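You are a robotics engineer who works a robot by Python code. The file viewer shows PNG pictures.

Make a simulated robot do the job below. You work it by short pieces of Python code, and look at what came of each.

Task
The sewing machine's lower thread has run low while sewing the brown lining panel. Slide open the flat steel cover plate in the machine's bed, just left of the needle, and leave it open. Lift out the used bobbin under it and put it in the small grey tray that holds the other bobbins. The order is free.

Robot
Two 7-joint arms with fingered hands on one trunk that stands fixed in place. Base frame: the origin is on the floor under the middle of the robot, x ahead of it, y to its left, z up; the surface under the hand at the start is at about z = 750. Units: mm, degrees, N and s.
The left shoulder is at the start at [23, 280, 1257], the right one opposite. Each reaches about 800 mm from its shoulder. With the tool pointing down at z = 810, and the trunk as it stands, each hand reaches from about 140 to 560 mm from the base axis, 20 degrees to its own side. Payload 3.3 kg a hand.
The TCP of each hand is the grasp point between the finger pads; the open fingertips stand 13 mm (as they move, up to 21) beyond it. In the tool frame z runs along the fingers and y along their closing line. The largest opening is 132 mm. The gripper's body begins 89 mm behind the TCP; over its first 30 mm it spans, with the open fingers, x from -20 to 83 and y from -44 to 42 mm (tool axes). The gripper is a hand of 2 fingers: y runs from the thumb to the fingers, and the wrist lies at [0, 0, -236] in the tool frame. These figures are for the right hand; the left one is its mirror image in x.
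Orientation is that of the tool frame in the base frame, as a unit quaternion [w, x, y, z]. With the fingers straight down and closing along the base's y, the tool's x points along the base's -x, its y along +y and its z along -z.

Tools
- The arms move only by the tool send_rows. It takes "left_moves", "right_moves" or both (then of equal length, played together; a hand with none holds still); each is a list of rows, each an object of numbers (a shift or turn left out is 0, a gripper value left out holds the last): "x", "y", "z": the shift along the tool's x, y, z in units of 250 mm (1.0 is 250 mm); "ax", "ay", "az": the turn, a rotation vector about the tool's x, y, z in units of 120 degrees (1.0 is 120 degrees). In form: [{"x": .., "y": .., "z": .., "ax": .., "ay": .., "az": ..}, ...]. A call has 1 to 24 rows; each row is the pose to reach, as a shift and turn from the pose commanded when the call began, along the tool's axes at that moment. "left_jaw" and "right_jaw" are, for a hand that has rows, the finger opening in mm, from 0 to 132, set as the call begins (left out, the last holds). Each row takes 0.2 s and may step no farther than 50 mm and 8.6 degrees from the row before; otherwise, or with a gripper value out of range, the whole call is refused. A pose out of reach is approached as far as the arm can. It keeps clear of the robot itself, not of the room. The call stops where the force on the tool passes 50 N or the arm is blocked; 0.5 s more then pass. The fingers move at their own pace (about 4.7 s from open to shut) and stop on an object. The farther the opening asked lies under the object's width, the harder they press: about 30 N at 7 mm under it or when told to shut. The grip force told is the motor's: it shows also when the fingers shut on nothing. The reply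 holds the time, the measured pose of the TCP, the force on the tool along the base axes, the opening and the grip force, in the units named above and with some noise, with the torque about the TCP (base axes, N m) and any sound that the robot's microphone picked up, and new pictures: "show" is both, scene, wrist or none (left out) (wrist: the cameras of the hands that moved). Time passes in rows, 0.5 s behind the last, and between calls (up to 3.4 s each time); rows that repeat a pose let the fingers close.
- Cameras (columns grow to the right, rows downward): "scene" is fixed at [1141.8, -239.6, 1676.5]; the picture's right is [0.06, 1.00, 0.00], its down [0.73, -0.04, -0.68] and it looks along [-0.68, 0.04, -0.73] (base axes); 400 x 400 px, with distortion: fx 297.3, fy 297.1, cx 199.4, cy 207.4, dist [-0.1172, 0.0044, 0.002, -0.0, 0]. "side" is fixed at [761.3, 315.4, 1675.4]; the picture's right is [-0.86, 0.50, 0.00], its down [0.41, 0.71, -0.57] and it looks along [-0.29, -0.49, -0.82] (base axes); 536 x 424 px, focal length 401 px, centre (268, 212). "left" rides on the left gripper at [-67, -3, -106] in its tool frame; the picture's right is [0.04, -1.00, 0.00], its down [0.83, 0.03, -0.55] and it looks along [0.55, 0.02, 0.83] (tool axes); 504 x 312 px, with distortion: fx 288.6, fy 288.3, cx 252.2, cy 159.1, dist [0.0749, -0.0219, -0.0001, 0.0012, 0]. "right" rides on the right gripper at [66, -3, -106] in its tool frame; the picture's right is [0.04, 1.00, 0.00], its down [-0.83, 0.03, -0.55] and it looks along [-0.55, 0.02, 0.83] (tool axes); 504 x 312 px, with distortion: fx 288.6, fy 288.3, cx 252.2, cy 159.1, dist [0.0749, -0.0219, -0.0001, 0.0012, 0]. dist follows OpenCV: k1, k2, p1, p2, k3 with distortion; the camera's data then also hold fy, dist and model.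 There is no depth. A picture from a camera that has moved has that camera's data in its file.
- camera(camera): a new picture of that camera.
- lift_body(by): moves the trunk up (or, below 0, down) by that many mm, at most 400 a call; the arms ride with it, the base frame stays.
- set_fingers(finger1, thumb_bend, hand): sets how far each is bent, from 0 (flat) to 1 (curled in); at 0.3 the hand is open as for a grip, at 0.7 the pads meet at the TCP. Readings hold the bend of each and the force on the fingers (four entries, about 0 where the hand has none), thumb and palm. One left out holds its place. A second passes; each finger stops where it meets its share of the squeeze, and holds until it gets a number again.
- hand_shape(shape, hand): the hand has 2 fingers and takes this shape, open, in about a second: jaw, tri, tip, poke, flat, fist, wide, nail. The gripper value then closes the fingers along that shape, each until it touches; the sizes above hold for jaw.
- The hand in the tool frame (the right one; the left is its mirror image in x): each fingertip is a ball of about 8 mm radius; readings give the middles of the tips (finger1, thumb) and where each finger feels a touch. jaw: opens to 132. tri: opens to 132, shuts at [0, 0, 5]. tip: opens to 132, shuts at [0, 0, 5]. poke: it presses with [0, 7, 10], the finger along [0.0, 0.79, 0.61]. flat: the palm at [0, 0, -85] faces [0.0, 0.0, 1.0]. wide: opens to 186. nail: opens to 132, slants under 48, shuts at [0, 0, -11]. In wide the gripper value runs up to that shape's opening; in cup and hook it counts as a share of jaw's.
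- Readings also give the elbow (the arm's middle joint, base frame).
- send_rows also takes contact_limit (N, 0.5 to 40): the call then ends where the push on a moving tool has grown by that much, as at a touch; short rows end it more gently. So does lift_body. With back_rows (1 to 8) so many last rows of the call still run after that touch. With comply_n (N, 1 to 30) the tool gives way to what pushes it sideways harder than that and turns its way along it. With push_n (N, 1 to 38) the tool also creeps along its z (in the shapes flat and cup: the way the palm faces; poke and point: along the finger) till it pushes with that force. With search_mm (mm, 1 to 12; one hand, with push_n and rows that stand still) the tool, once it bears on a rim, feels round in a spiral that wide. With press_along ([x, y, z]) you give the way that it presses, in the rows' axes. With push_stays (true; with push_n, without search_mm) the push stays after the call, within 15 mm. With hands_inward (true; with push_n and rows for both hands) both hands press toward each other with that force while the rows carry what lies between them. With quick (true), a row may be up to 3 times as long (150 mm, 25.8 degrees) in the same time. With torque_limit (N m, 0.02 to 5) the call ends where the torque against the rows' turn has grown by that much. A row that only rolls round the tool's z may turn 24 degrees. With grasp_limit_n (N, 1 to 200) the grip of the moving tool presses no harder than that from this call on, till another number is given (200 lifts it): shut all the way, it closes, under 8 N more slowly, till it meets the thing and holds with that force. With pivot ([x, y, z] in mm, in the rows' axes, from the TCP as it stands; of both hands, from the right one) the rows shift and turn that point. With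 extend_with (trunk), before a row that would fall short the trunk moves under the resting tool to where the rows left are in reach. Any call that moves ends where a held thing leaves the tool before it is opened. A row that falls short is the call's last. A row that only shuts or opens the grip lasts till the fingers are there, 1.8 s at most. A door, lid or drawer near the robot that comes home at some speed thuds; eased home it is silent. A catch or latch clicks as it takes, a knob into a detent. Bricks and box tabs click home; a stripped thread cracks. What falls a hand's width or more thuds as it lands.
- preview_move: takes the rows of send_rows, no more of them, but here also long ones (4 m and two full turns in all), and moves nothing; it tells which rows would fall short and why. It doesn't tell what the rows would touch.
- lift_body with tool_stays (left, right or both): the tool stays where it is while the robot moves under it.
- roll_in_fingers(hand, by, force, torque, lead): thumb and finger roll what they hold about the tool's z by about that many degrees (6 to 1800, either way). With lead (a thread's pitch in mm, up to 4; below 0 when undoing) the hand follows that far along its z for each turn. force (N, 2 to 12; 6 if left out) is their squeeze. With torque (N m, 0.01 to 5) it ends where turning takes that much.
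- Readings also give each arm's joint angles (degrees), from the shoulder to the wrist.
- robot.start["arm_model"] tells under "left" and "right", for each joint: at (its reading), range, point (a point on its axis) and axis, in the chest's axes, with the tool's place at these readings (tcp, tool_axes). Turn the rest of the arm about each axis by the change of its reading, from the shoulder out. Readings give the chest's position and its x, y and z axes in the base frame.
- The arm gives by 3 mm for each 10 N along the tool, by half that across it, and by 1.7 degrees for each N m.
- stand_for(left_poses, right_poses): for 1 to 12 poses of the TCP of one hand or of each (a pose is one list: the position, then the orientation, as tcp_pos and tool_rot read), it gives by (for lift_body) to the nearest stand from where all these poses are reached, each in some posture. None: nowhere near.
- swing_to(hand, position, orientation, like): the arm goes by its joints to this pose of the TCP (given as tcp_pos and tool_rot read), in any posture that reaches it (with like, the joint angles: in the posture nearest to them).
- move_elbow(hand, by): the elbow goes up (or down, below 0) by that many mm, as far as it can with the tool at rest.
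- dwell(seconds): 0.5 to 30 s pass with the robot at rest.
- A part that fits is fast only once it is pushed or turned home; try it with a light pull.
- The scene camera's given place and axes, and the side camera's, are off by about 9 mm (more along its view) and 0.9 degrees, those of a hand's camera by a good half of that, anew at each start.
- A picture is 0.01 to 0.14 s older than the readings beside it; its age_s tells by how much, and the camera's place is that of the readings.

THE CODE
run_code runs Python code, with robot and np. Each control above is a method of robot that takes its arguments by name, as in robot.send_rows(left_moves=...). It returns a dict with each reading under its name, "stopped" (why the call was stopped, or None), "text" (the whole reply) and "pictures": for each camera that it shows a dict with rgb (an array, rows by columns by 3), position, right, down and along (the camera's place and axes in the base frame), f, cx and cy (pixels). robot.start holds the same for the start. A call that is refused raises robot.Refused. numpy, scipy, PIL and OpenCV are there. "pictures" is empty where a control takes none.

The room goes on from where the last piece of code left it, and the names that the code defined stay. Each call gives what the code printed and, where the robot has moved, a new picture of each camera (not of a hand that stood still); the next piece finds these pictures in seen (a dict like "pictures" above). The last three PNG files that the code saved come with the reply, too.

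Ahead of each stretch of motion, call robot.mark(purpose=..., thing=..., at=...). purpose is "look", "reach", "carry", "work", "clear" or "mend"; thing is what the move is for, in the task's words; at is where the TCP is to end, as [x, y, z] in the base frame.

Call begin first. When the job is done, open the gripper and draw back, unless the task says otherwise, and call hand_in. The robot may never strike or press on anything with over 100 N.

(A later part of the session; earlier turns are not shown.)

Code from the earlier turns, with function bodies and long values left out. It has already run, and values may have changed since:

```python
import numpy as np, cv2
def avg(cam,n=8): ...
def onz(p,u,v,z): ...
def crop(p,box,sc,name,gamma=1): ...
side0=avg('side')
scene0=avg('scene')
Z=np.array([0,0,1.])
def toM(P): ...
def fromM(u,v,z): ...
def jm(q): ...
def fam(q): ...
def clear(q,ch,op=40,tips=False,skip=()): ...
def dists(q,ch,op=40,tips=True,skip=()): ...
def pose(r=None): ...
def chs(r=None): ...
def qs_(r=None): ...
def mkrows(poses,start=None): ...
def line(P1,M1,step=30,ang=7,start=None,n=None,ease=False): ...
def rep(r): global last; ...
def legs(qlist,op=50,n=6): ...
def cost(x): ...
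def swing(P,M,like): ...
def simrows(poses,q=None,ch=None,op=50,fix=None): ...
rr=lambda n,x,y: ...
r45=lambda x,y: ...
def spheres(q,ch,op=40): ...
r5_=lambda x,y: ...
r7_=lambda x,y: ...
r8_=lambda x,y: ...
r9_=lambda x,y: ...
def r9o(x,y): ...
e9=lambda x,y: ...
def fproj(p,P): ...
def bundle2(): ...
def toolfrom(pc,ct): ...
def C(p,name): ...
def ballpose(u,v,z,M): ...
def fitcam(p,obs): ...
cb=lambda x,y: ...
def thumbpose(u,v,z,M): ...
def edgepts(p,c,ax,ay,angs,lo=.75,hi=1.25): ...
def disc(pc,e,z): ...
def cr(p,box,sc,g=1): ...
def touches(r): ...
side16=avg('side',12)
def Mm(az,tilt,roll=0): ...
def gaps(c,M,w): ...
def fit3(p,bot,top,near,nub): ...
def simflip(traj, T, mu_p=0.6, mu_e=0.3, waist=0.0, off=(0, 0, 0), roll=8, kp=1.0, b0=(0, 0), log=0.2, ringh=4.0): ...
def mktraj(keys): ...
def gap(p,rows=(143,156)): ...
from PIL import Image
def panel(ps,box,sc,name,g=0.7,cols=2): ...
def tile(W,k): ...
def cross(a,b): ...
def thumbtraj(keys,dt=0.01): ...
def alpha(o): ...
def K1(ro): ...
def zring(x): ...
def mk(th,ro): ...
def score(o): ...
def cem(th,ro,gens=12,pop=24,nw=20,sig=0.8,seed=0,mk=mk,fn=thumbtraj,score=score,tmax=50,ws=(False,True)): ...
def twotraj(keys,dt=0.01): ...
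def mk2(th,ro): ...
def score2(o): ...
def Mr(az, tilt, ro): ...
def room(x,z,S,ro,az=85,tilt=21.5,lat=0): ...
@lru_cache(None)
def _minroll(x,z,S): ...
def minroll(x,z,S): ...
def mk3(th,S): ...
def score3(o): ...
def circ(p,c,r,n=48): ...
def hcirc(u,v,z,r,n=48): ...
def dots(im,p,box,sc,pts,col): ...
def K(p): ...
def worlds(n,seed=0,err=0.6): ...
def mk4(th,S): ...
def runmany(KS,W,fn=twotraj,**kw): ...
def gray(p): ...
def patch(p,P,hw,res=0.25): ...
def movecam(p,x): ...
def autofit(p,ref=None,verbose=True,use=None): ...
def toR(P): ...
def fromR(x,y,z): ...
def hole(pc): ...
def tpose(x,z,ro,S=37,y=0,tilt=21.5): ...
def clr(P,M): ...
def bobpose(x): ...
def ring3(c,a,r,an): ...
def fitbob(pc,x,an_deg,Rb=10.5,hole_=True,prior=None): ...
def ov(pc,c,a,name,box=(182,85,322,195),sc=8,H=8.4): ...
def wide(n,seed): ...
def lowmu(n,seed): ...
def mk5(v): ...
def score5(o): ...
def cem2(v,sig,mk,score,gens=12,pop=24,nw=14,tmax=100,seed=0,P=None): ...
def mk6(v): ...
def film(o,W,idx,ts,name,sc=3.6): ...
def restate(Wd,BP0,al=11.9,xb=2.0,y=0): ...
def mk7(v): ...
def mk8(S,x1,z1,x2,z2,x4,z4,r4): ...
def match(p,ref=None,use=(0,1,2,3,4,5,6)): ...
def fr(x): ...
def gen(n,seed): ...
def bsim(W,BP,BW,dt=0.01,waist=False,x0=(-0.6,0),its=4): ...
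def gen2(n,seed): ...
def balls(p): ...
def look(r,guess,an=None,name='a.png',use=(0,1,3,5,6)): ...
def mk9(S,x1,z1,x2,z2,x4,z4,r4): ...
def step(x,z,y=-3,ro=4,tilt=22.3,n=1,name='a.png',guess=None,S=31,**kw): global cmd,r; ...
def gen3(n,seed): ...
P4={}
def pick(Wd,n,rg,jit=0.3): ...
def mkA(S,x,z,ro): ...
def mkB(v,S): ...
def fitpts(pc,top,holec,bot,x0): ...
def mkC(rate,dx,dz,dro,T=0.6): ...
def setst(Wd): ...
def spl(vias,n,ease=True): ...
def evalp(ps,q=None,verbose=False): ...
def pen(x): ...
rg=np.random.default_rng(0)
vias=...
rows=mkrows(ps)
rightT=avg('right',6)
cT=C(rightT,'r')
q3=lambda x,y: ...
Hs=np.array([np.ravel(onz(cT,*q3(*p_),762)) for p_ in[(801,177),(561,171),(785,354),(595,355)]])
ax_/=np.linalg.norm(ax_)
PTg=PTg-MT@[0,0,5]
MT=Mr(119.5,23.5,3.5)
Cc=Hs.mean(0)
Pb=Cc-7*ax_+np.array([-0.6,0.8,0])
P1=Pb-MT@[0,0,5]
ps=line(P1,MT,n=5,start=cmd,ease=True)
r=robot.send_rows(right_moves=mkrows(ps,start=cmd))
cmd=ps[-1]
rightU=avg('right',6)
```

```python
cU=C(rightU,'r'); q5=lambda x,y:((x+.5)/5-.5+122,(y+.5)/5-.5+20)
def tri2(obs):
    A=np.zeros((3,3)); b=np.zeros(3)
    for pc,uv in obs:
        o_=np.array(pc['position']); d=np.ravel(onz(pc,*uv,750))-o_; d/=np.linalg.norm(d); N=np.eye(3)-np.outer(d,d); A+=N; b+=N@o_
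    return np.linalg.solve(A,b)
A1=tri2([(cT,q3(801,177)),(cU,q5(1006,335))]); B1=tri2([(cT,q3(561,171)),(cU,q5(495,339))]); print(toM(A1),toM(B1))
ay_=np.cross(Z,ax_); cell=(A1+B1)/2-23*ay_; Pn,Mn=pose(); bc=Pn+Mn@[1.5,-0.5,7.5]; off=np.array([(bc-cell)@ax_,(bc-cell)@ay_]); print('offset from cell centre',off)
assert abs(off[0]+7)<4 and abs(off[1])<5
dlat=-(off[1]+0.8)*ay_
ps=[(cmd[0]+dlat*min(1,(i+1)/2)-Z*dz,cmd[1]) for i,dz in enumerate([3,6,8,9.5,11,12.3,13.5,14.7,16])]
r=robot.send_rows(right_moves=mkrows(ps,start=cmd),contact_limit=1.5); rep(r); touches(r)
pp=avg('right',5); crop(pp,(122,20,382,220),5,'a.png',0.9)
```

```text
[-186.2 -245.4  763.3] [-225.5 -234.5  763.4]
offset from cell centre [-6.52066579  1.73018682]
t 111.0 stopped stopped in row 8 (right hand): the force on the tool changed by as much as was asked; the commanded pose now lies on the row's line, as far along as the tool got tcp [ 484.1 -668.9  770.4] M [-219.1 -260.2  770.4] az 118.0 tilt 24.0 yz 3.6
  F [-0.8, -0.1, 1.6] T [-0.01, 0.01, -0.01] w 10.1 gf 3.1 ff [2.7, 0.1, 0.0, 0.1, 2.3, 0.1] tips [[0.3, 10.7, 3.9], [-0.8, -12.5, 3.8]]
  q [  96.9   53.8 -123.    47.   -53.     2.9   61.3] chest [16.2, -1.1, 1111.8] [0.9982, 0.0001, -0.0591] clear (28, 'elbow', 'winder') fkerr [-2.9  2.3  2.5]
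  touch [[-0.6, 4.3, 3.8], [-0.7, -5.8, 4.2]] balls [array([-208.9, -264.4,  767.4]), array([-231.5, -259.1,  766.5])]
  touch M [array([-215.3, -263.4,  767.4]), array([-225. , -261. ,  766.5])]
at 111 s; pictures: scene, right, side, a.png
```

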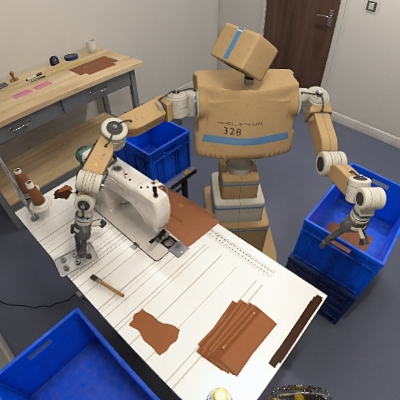

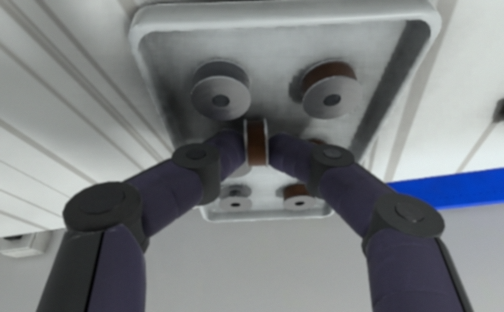

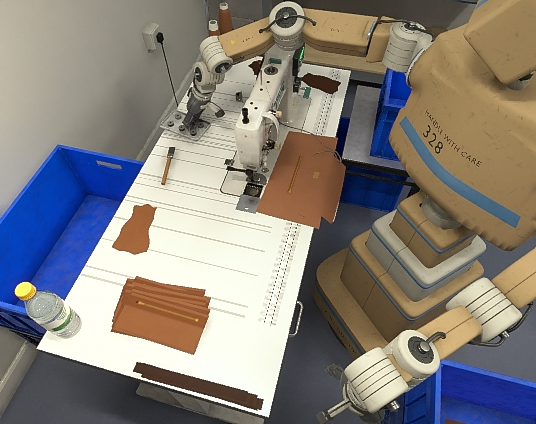

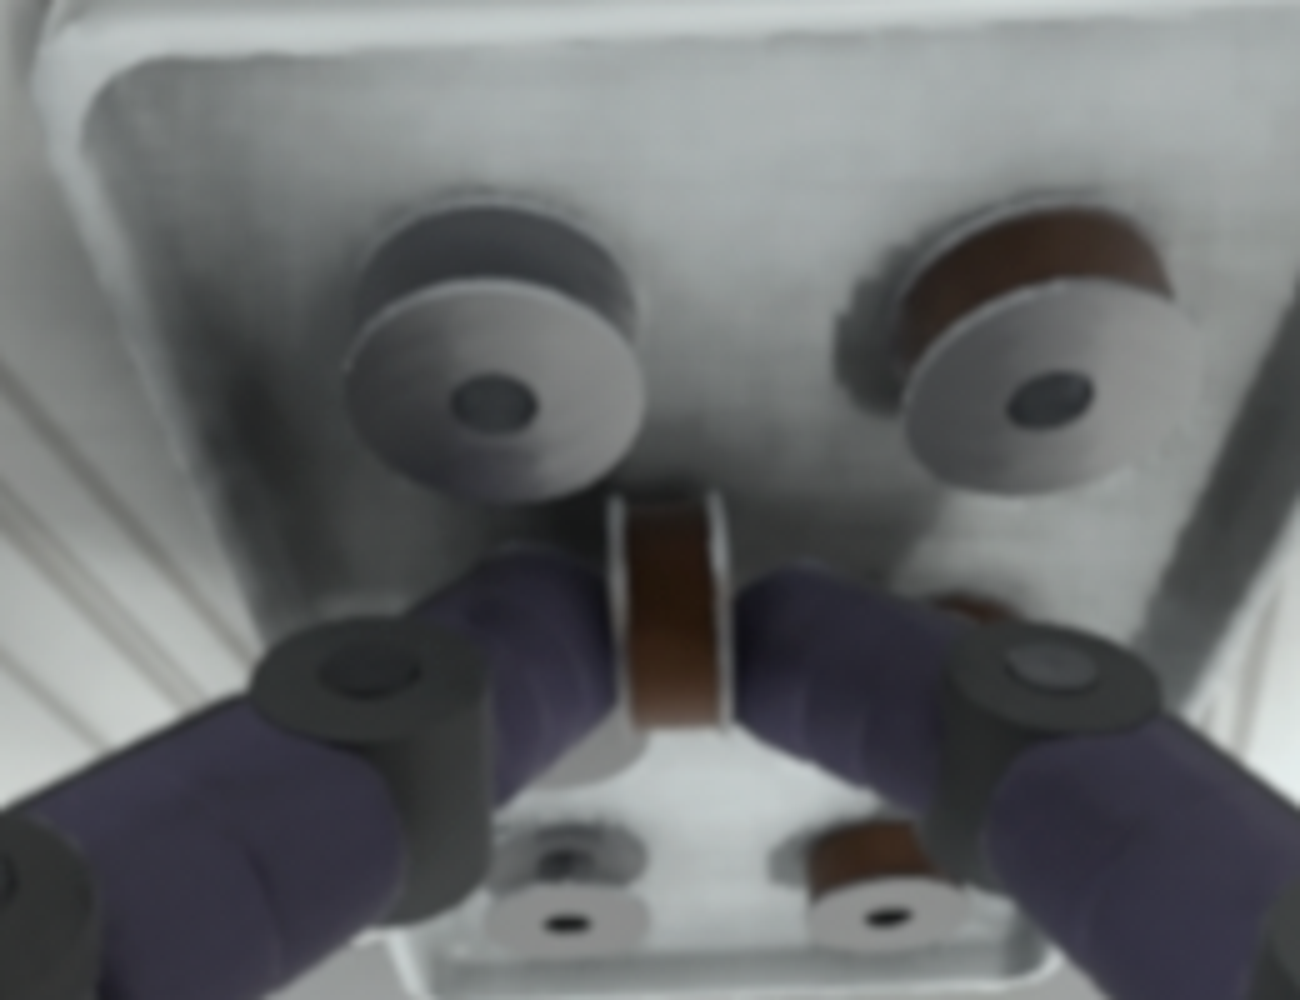

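```python
def mkD(rowsxz,S1=42):
    ts=np.arange(0,3.01,0.05); A=np.array([(0,0)]+rowsxz,float); tt=0.25+0.2*np.arange(len(A)); KK=[]
    for t in ts:
        S=min(25+28*max(t-0.15,0),S1); x=np.interp(t,tt,A[:,0]); z=np.interp(t,tt,A[:,1]); KK.append((t,x-S/2,113.5+z-S/2*0.06,S,3.5))
    return KK
W=pick(P4[False],60,rg); W['H'][:]=5; W['Rin'][:]=100; W['hr'][:]=0.01; W['off']=rg.normal(0,0.8,(60,3))-[0,0,100]; W['mue']=rg.uniform(0.2,0.8,60)
cands=[[(0,0),(1,1.5),(4,z0),(8,z0),(11.5,z0+dz),(15,z0+2*dz),(18,z0+3*dz),(20,z0+3*dz+1.5),(21,z0+3*dz+8),(21,28)] for z0 in(2,3.5,5,6.5) for dz in(0.5,1.2)]
BP0=twotraj(mkD(cands[0]))[0][0]; W['st']=np.c_[np.tile([0,0,10.5,-1,0,1e-4,0,0],(60,1)),(BP0[None]+W['off'][:,None]).reshape(60,6)]; W['st'][:,0]=W['off'][:,0]
o=runmany([mkD(c) for c in cands],W)
for c,oo in zip(cands,o[-1]): print(c[3:7],(np.abs(oo[:,5])>0.98).mean(),np.percentile(oo[:,0],[5,50,95]).round(1),np.percentile(oo[:,1],[5,95]).round(1))
```

```text
[(8, 2), (11.5, 2.5), (15, 3.0), (18, 3.5)] 0.7333333333333333 [ 7.  15.2 21.2] [-1.6  2.6]
[(8, 2), (11.5, 3.2), (15, 4.4), (18, 5.6)] 0.9666666666666667 [13.9 15.8 18.4] [-2.1  1.9]
[(8, 3.5), (11.5, 4.0), (15, 4.5), (18, 5.0)] 0.7666666666666667 [ 6.6 15.  17.9] [-1.4  1.8]
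[(8, 3.5), (11.5, 4.7), (15, 5.9), (18, 7.1)] 0.9833333333333333 [14.2 15.7 17.7] [-2.5  2. ]
[(8, 5), (11.5, 5.5), (15, 6.0), (18, 6.5)] 0.8333333333333334 [ 6.7 15.3 16.7] [-1.5  1.6]
[(8, 5), (11.5, 6.2), (15, 7.4), (18, 8.6)] 1.0 [14.2 15.6 17.1] [-1.3  1.8]
[(8, 6.5), (11.5, 7.0), (15, 7.5), (18, 8.0)] 0.8833333333333333 [ 5.9 15.4 16.7] [-0.9  2.6]
[(8, 6.5), (11.5, 7.7), (15, 8.9), (18, 10.1)] 1.0 [14.2 15.5 16.6] [-1.9  2.1]
at 111 s; pictures: none, as the robot has not moved
```

```python
Pn,Mn=pose()
xz=[(0,0),(1,1.5),(4,4.7),(8,4.7),(11.5,5.9),(15,7.1),(18,8.3),(20.5,9.8),(21.5,17),(21.5,30),(21.5,42)]
ps=[(Pn+ax_*x+Z*z,Mn) for x,z in xz]
robot.mark(purpose='clear',thing='used bobbin',at=[float(x) for x in ps[-1][0].round()])
r=robot.send_rows(right_moves=mkrows(ps),right_jaw=26); rep(r); print(r['text'].splitlines()[-3:]); cmd=ps[-1]
pp=avg('right',6); crop(pp,(102,0,362,200),5,'a.png',0.9)
```

```text
t 114.3 stopped None tcp [ 503.4 -657.5  812.5] M [-197.4 -265.8  812.5] az 118.0 tilt 24.0 yz 3.6
  F [0.4, -0.2, 0.8] T [0.01, -0.02, 0.01] w 26.2 gf 0.0 ff [0.0, 0.0, 0.1, 0.0, 0.1, 0.0] tips [[-0.2, 20.5, 5.0], [0.9, -22.5, 4.1]]
  q [ 102.1   50.3 -122.7   43.6  -59.4    4.2   59.6] chest [16.3, -1.2, 1111.8] [0.9982, 0.0001, -0.0593] clear (46, 'elbow', 'winder') fkerr [-3.8  1.7  3.2]
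['trunk travel left (down, up): [-394.0, 367.0]', 'chest position: [16.3, -1.2, 1111.8]', 'chest axes: [[0.9982, 0.0001, -0.0593], [0.0, 1.0, 0.0015], [0.0593, -0.0015, 0.9982]]']
at 114 s; pictures: scene, right, side, a.png
```

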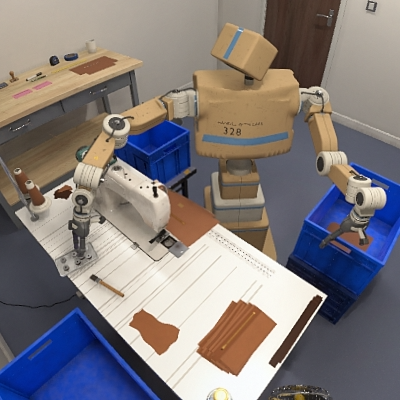

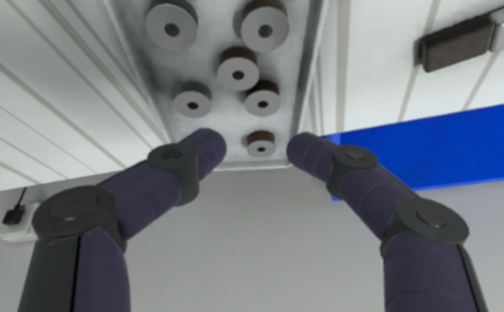

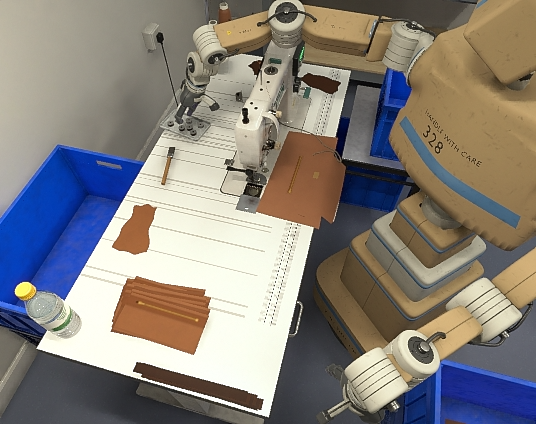

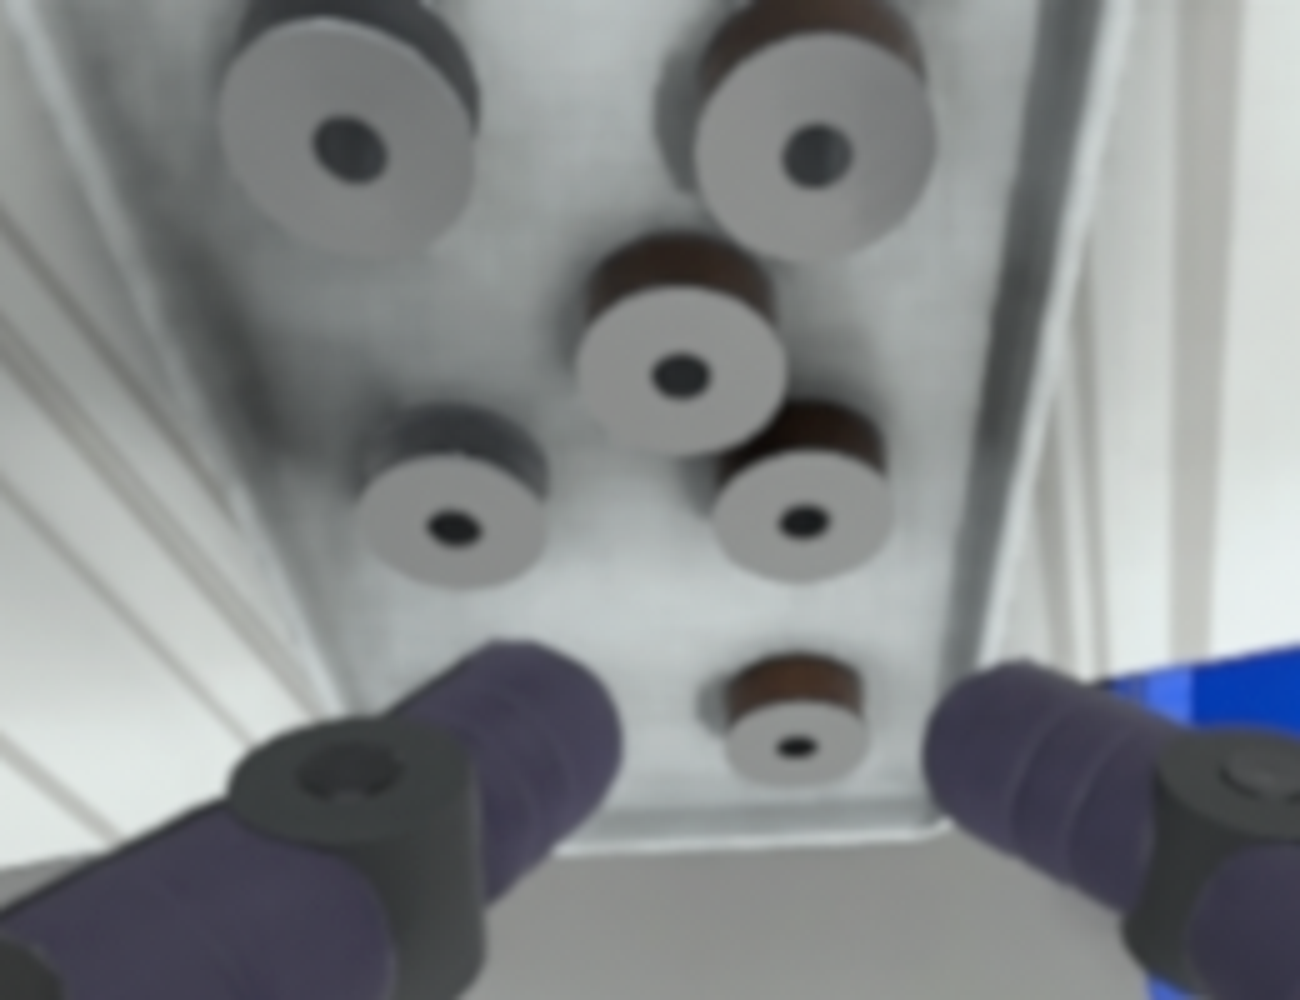

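```python
ch=chs(); Pe=cmd[0]+Z*115; Me=Mr(122,29,6); ps=line(Pe,Me,n=7,start=cmd,ease=True)
o_=evalp(ps); cl=[clear(q,ch,80,True) for _,_,q in o_]; print(cl,o_[-1][2].round())
rows=mkrows(ps,start=cmd); pv=robot.preview_move(right_moves=rows)['text']; print(pv)
assert min(c[0] for c in cl)>30 and pv.startswith('every row')
robot.mark(purpose='clear',thing='grey tray',at=[float(x) for x in Pe.round()])
r=robot.send_rows(right_moves=rows,right_jaw=70); rep(r)
sd=avg('side',6); sc_=avg('scene',6)
panel([side0,sd],(140,60,370,250),4,'a.png',1); panel([scene0,sc_],(40,150,260,310),4,'b.png',1)
panel([side16,sd],(205,155,295,225),9,'c.png',1)
```

```text
[(49, 'elbow', 'winder'), (58, 'elbow', 'winder'), (68, 'elbow', 'winder'), (78, 'elbow', 'winder'), (88, 'elbow', 'winder'), (87, 'cam', 'arm'), (86, 'cam', 'arm')] [ 120.   55. -122.   54.  -70.   -3.   57.]
every row is in reach
right fingertips at the last pose, as now bent (base frame): [[522.0, -649.0, 925.0], [486.0, -671.0, 921.0]]
t 116.2 stopped None tcp [ 501.9 -658.1  927.1] M [-198.8 -265.2  927.1] az 118.9 tilt 29.2 yz 5.7
  F [0.0, -0.1, 0.3] T [-0.06, 0.03, 0.03] w 69.3 gf 0.2 ff [0.1, 0.0, 0.0, 0.0, 0.0, 0.1] tips [[-0.3, 42.1, 5.1], [-0.2, -42.9, 3.7]]
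  q [ 120.2   56.2 -119.7   55.2  -71.5   -4.7   56.4] chest [16.3, -1.3, 1111.8] [0.9982, 0.0001, -0.0593] clear (82, 'cam', 'arm') fkerr [-3.4  1.2  3.9]
at 116 s; pictures: scene, right, side, a.png, b.png, c.png
```

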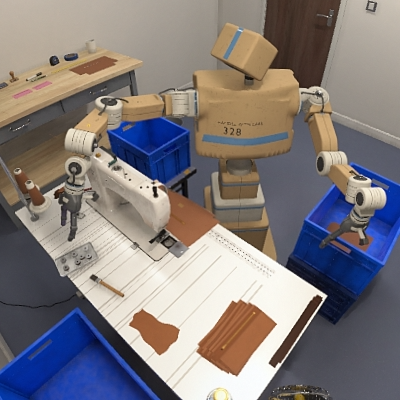

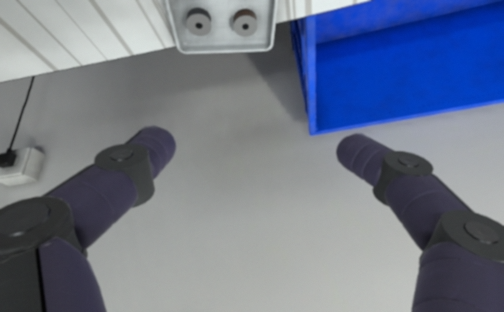

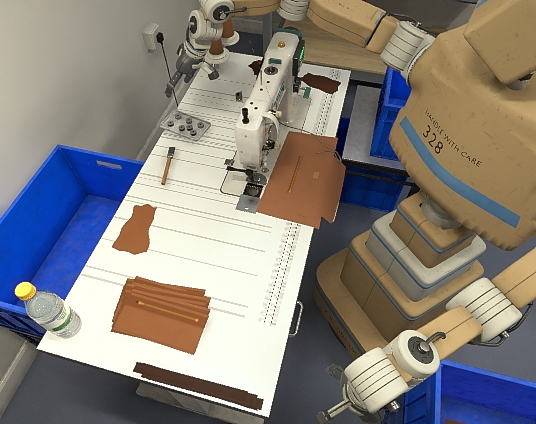

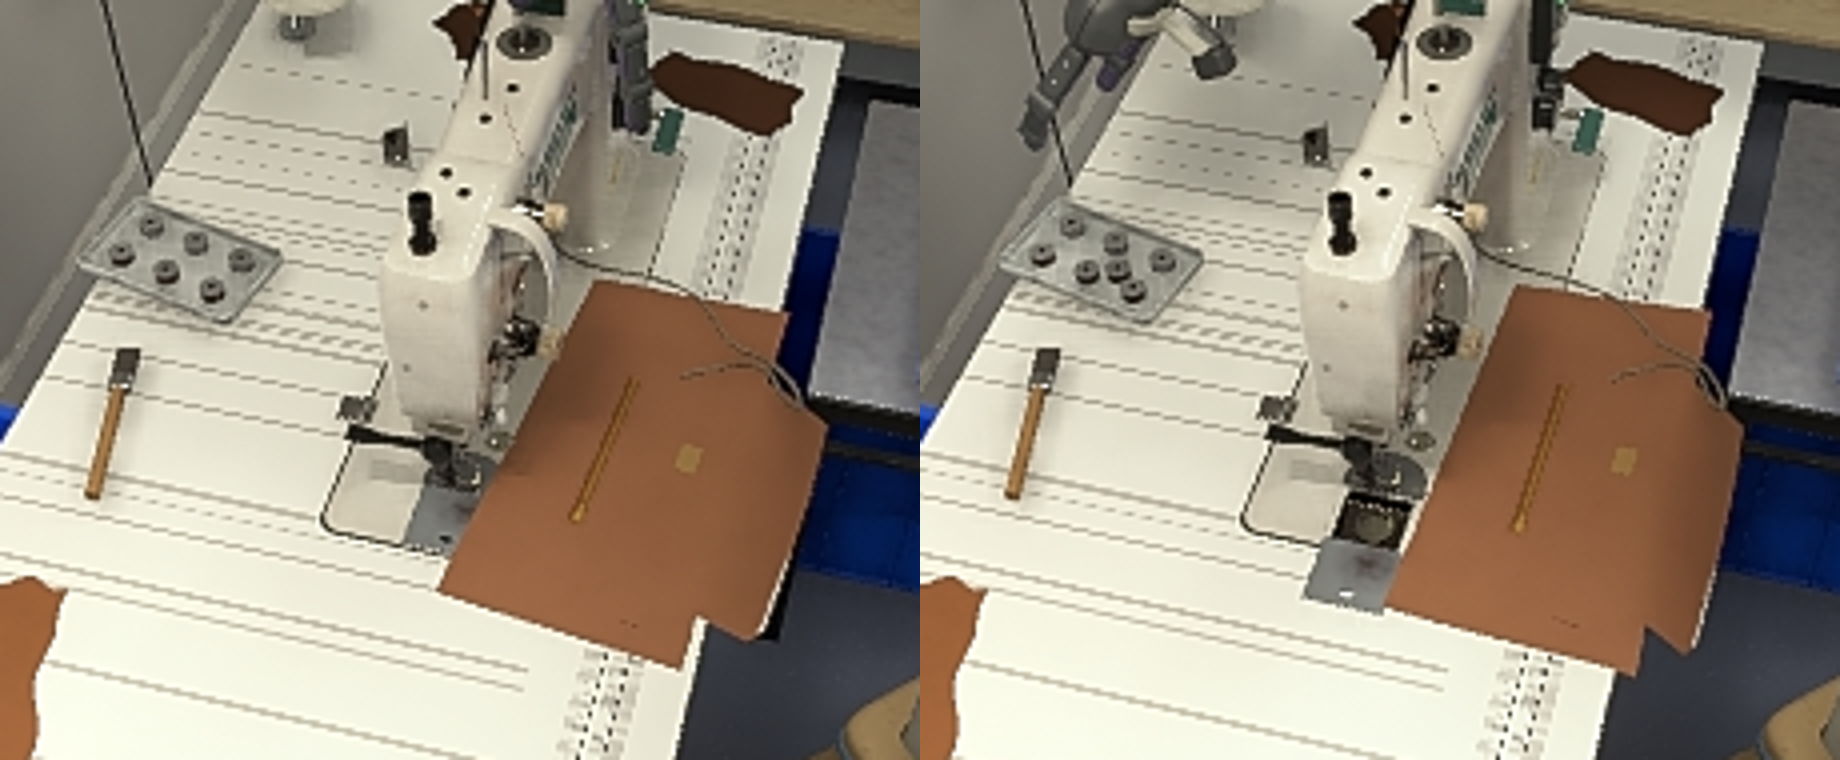

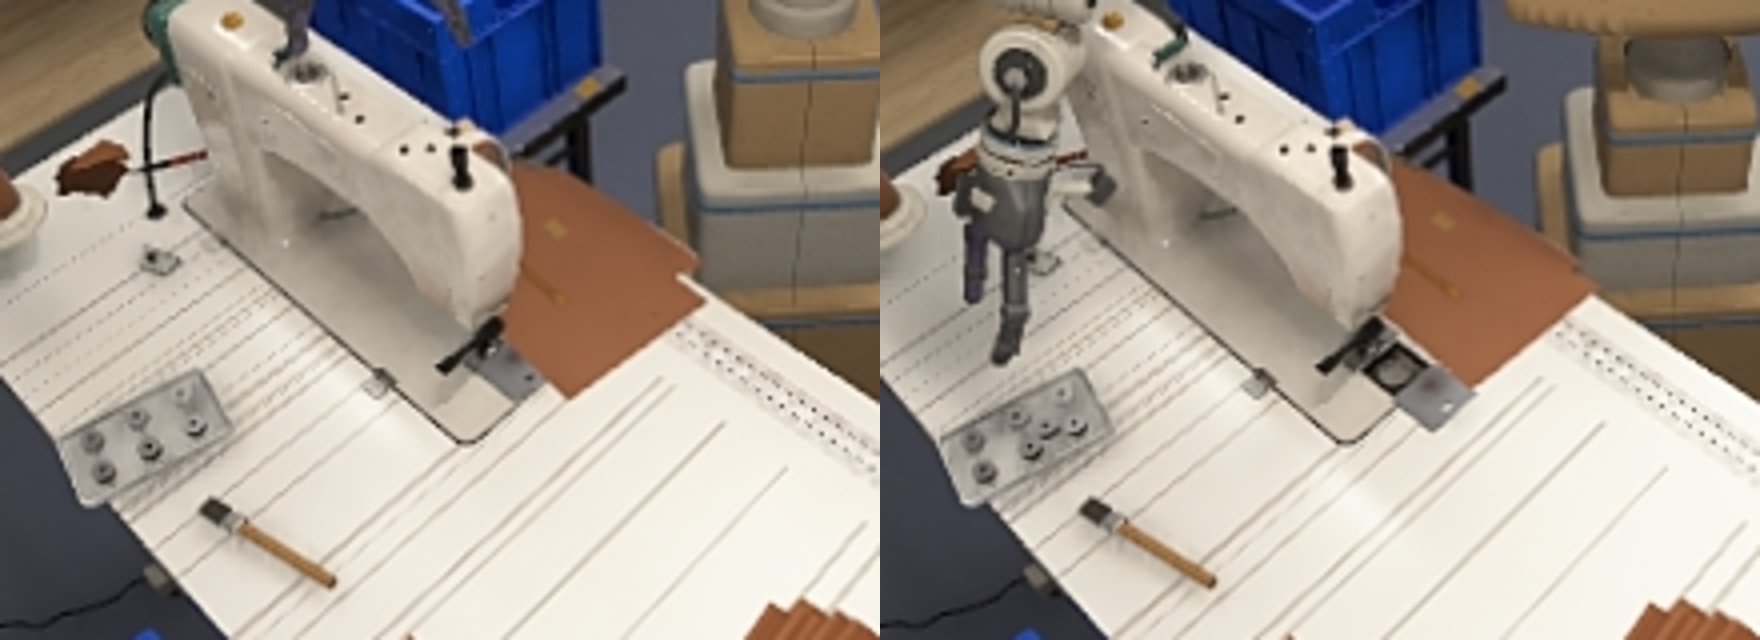

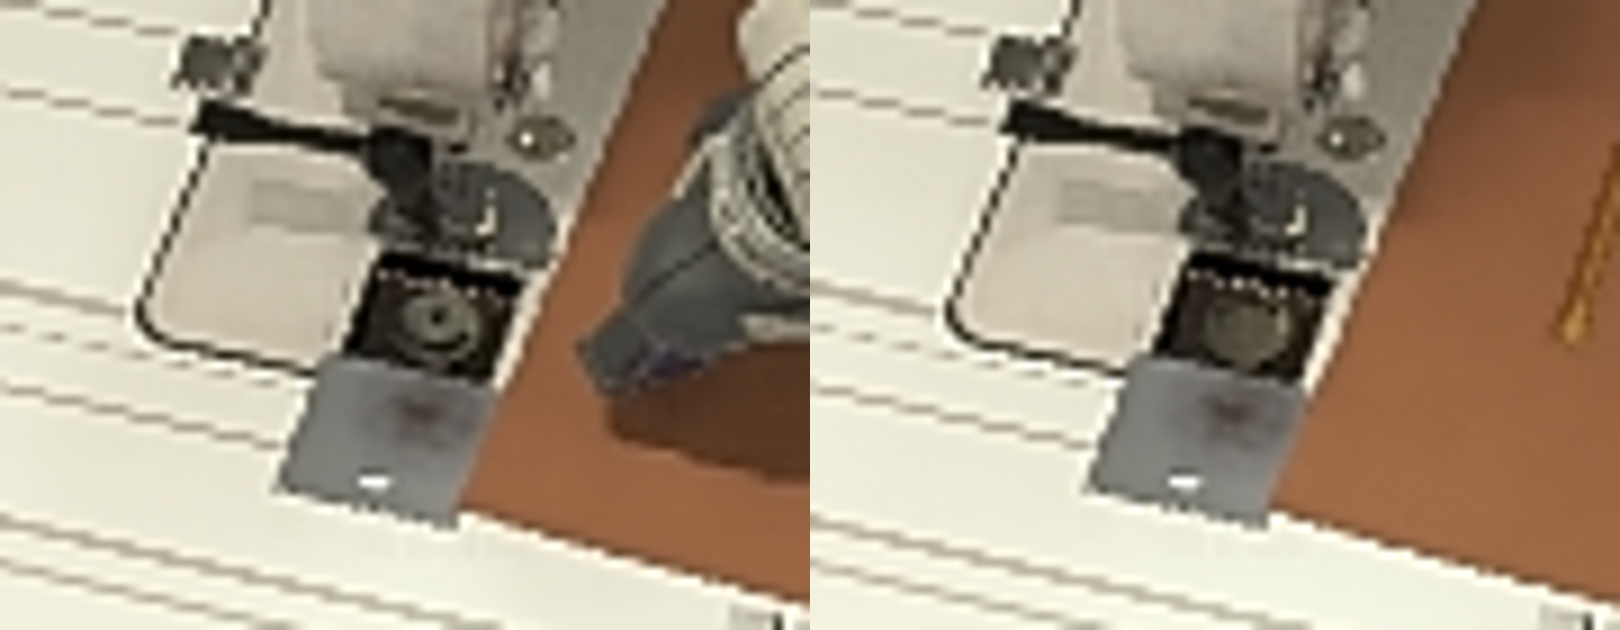

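Request:
hand_in()

```text
Handed in.
```

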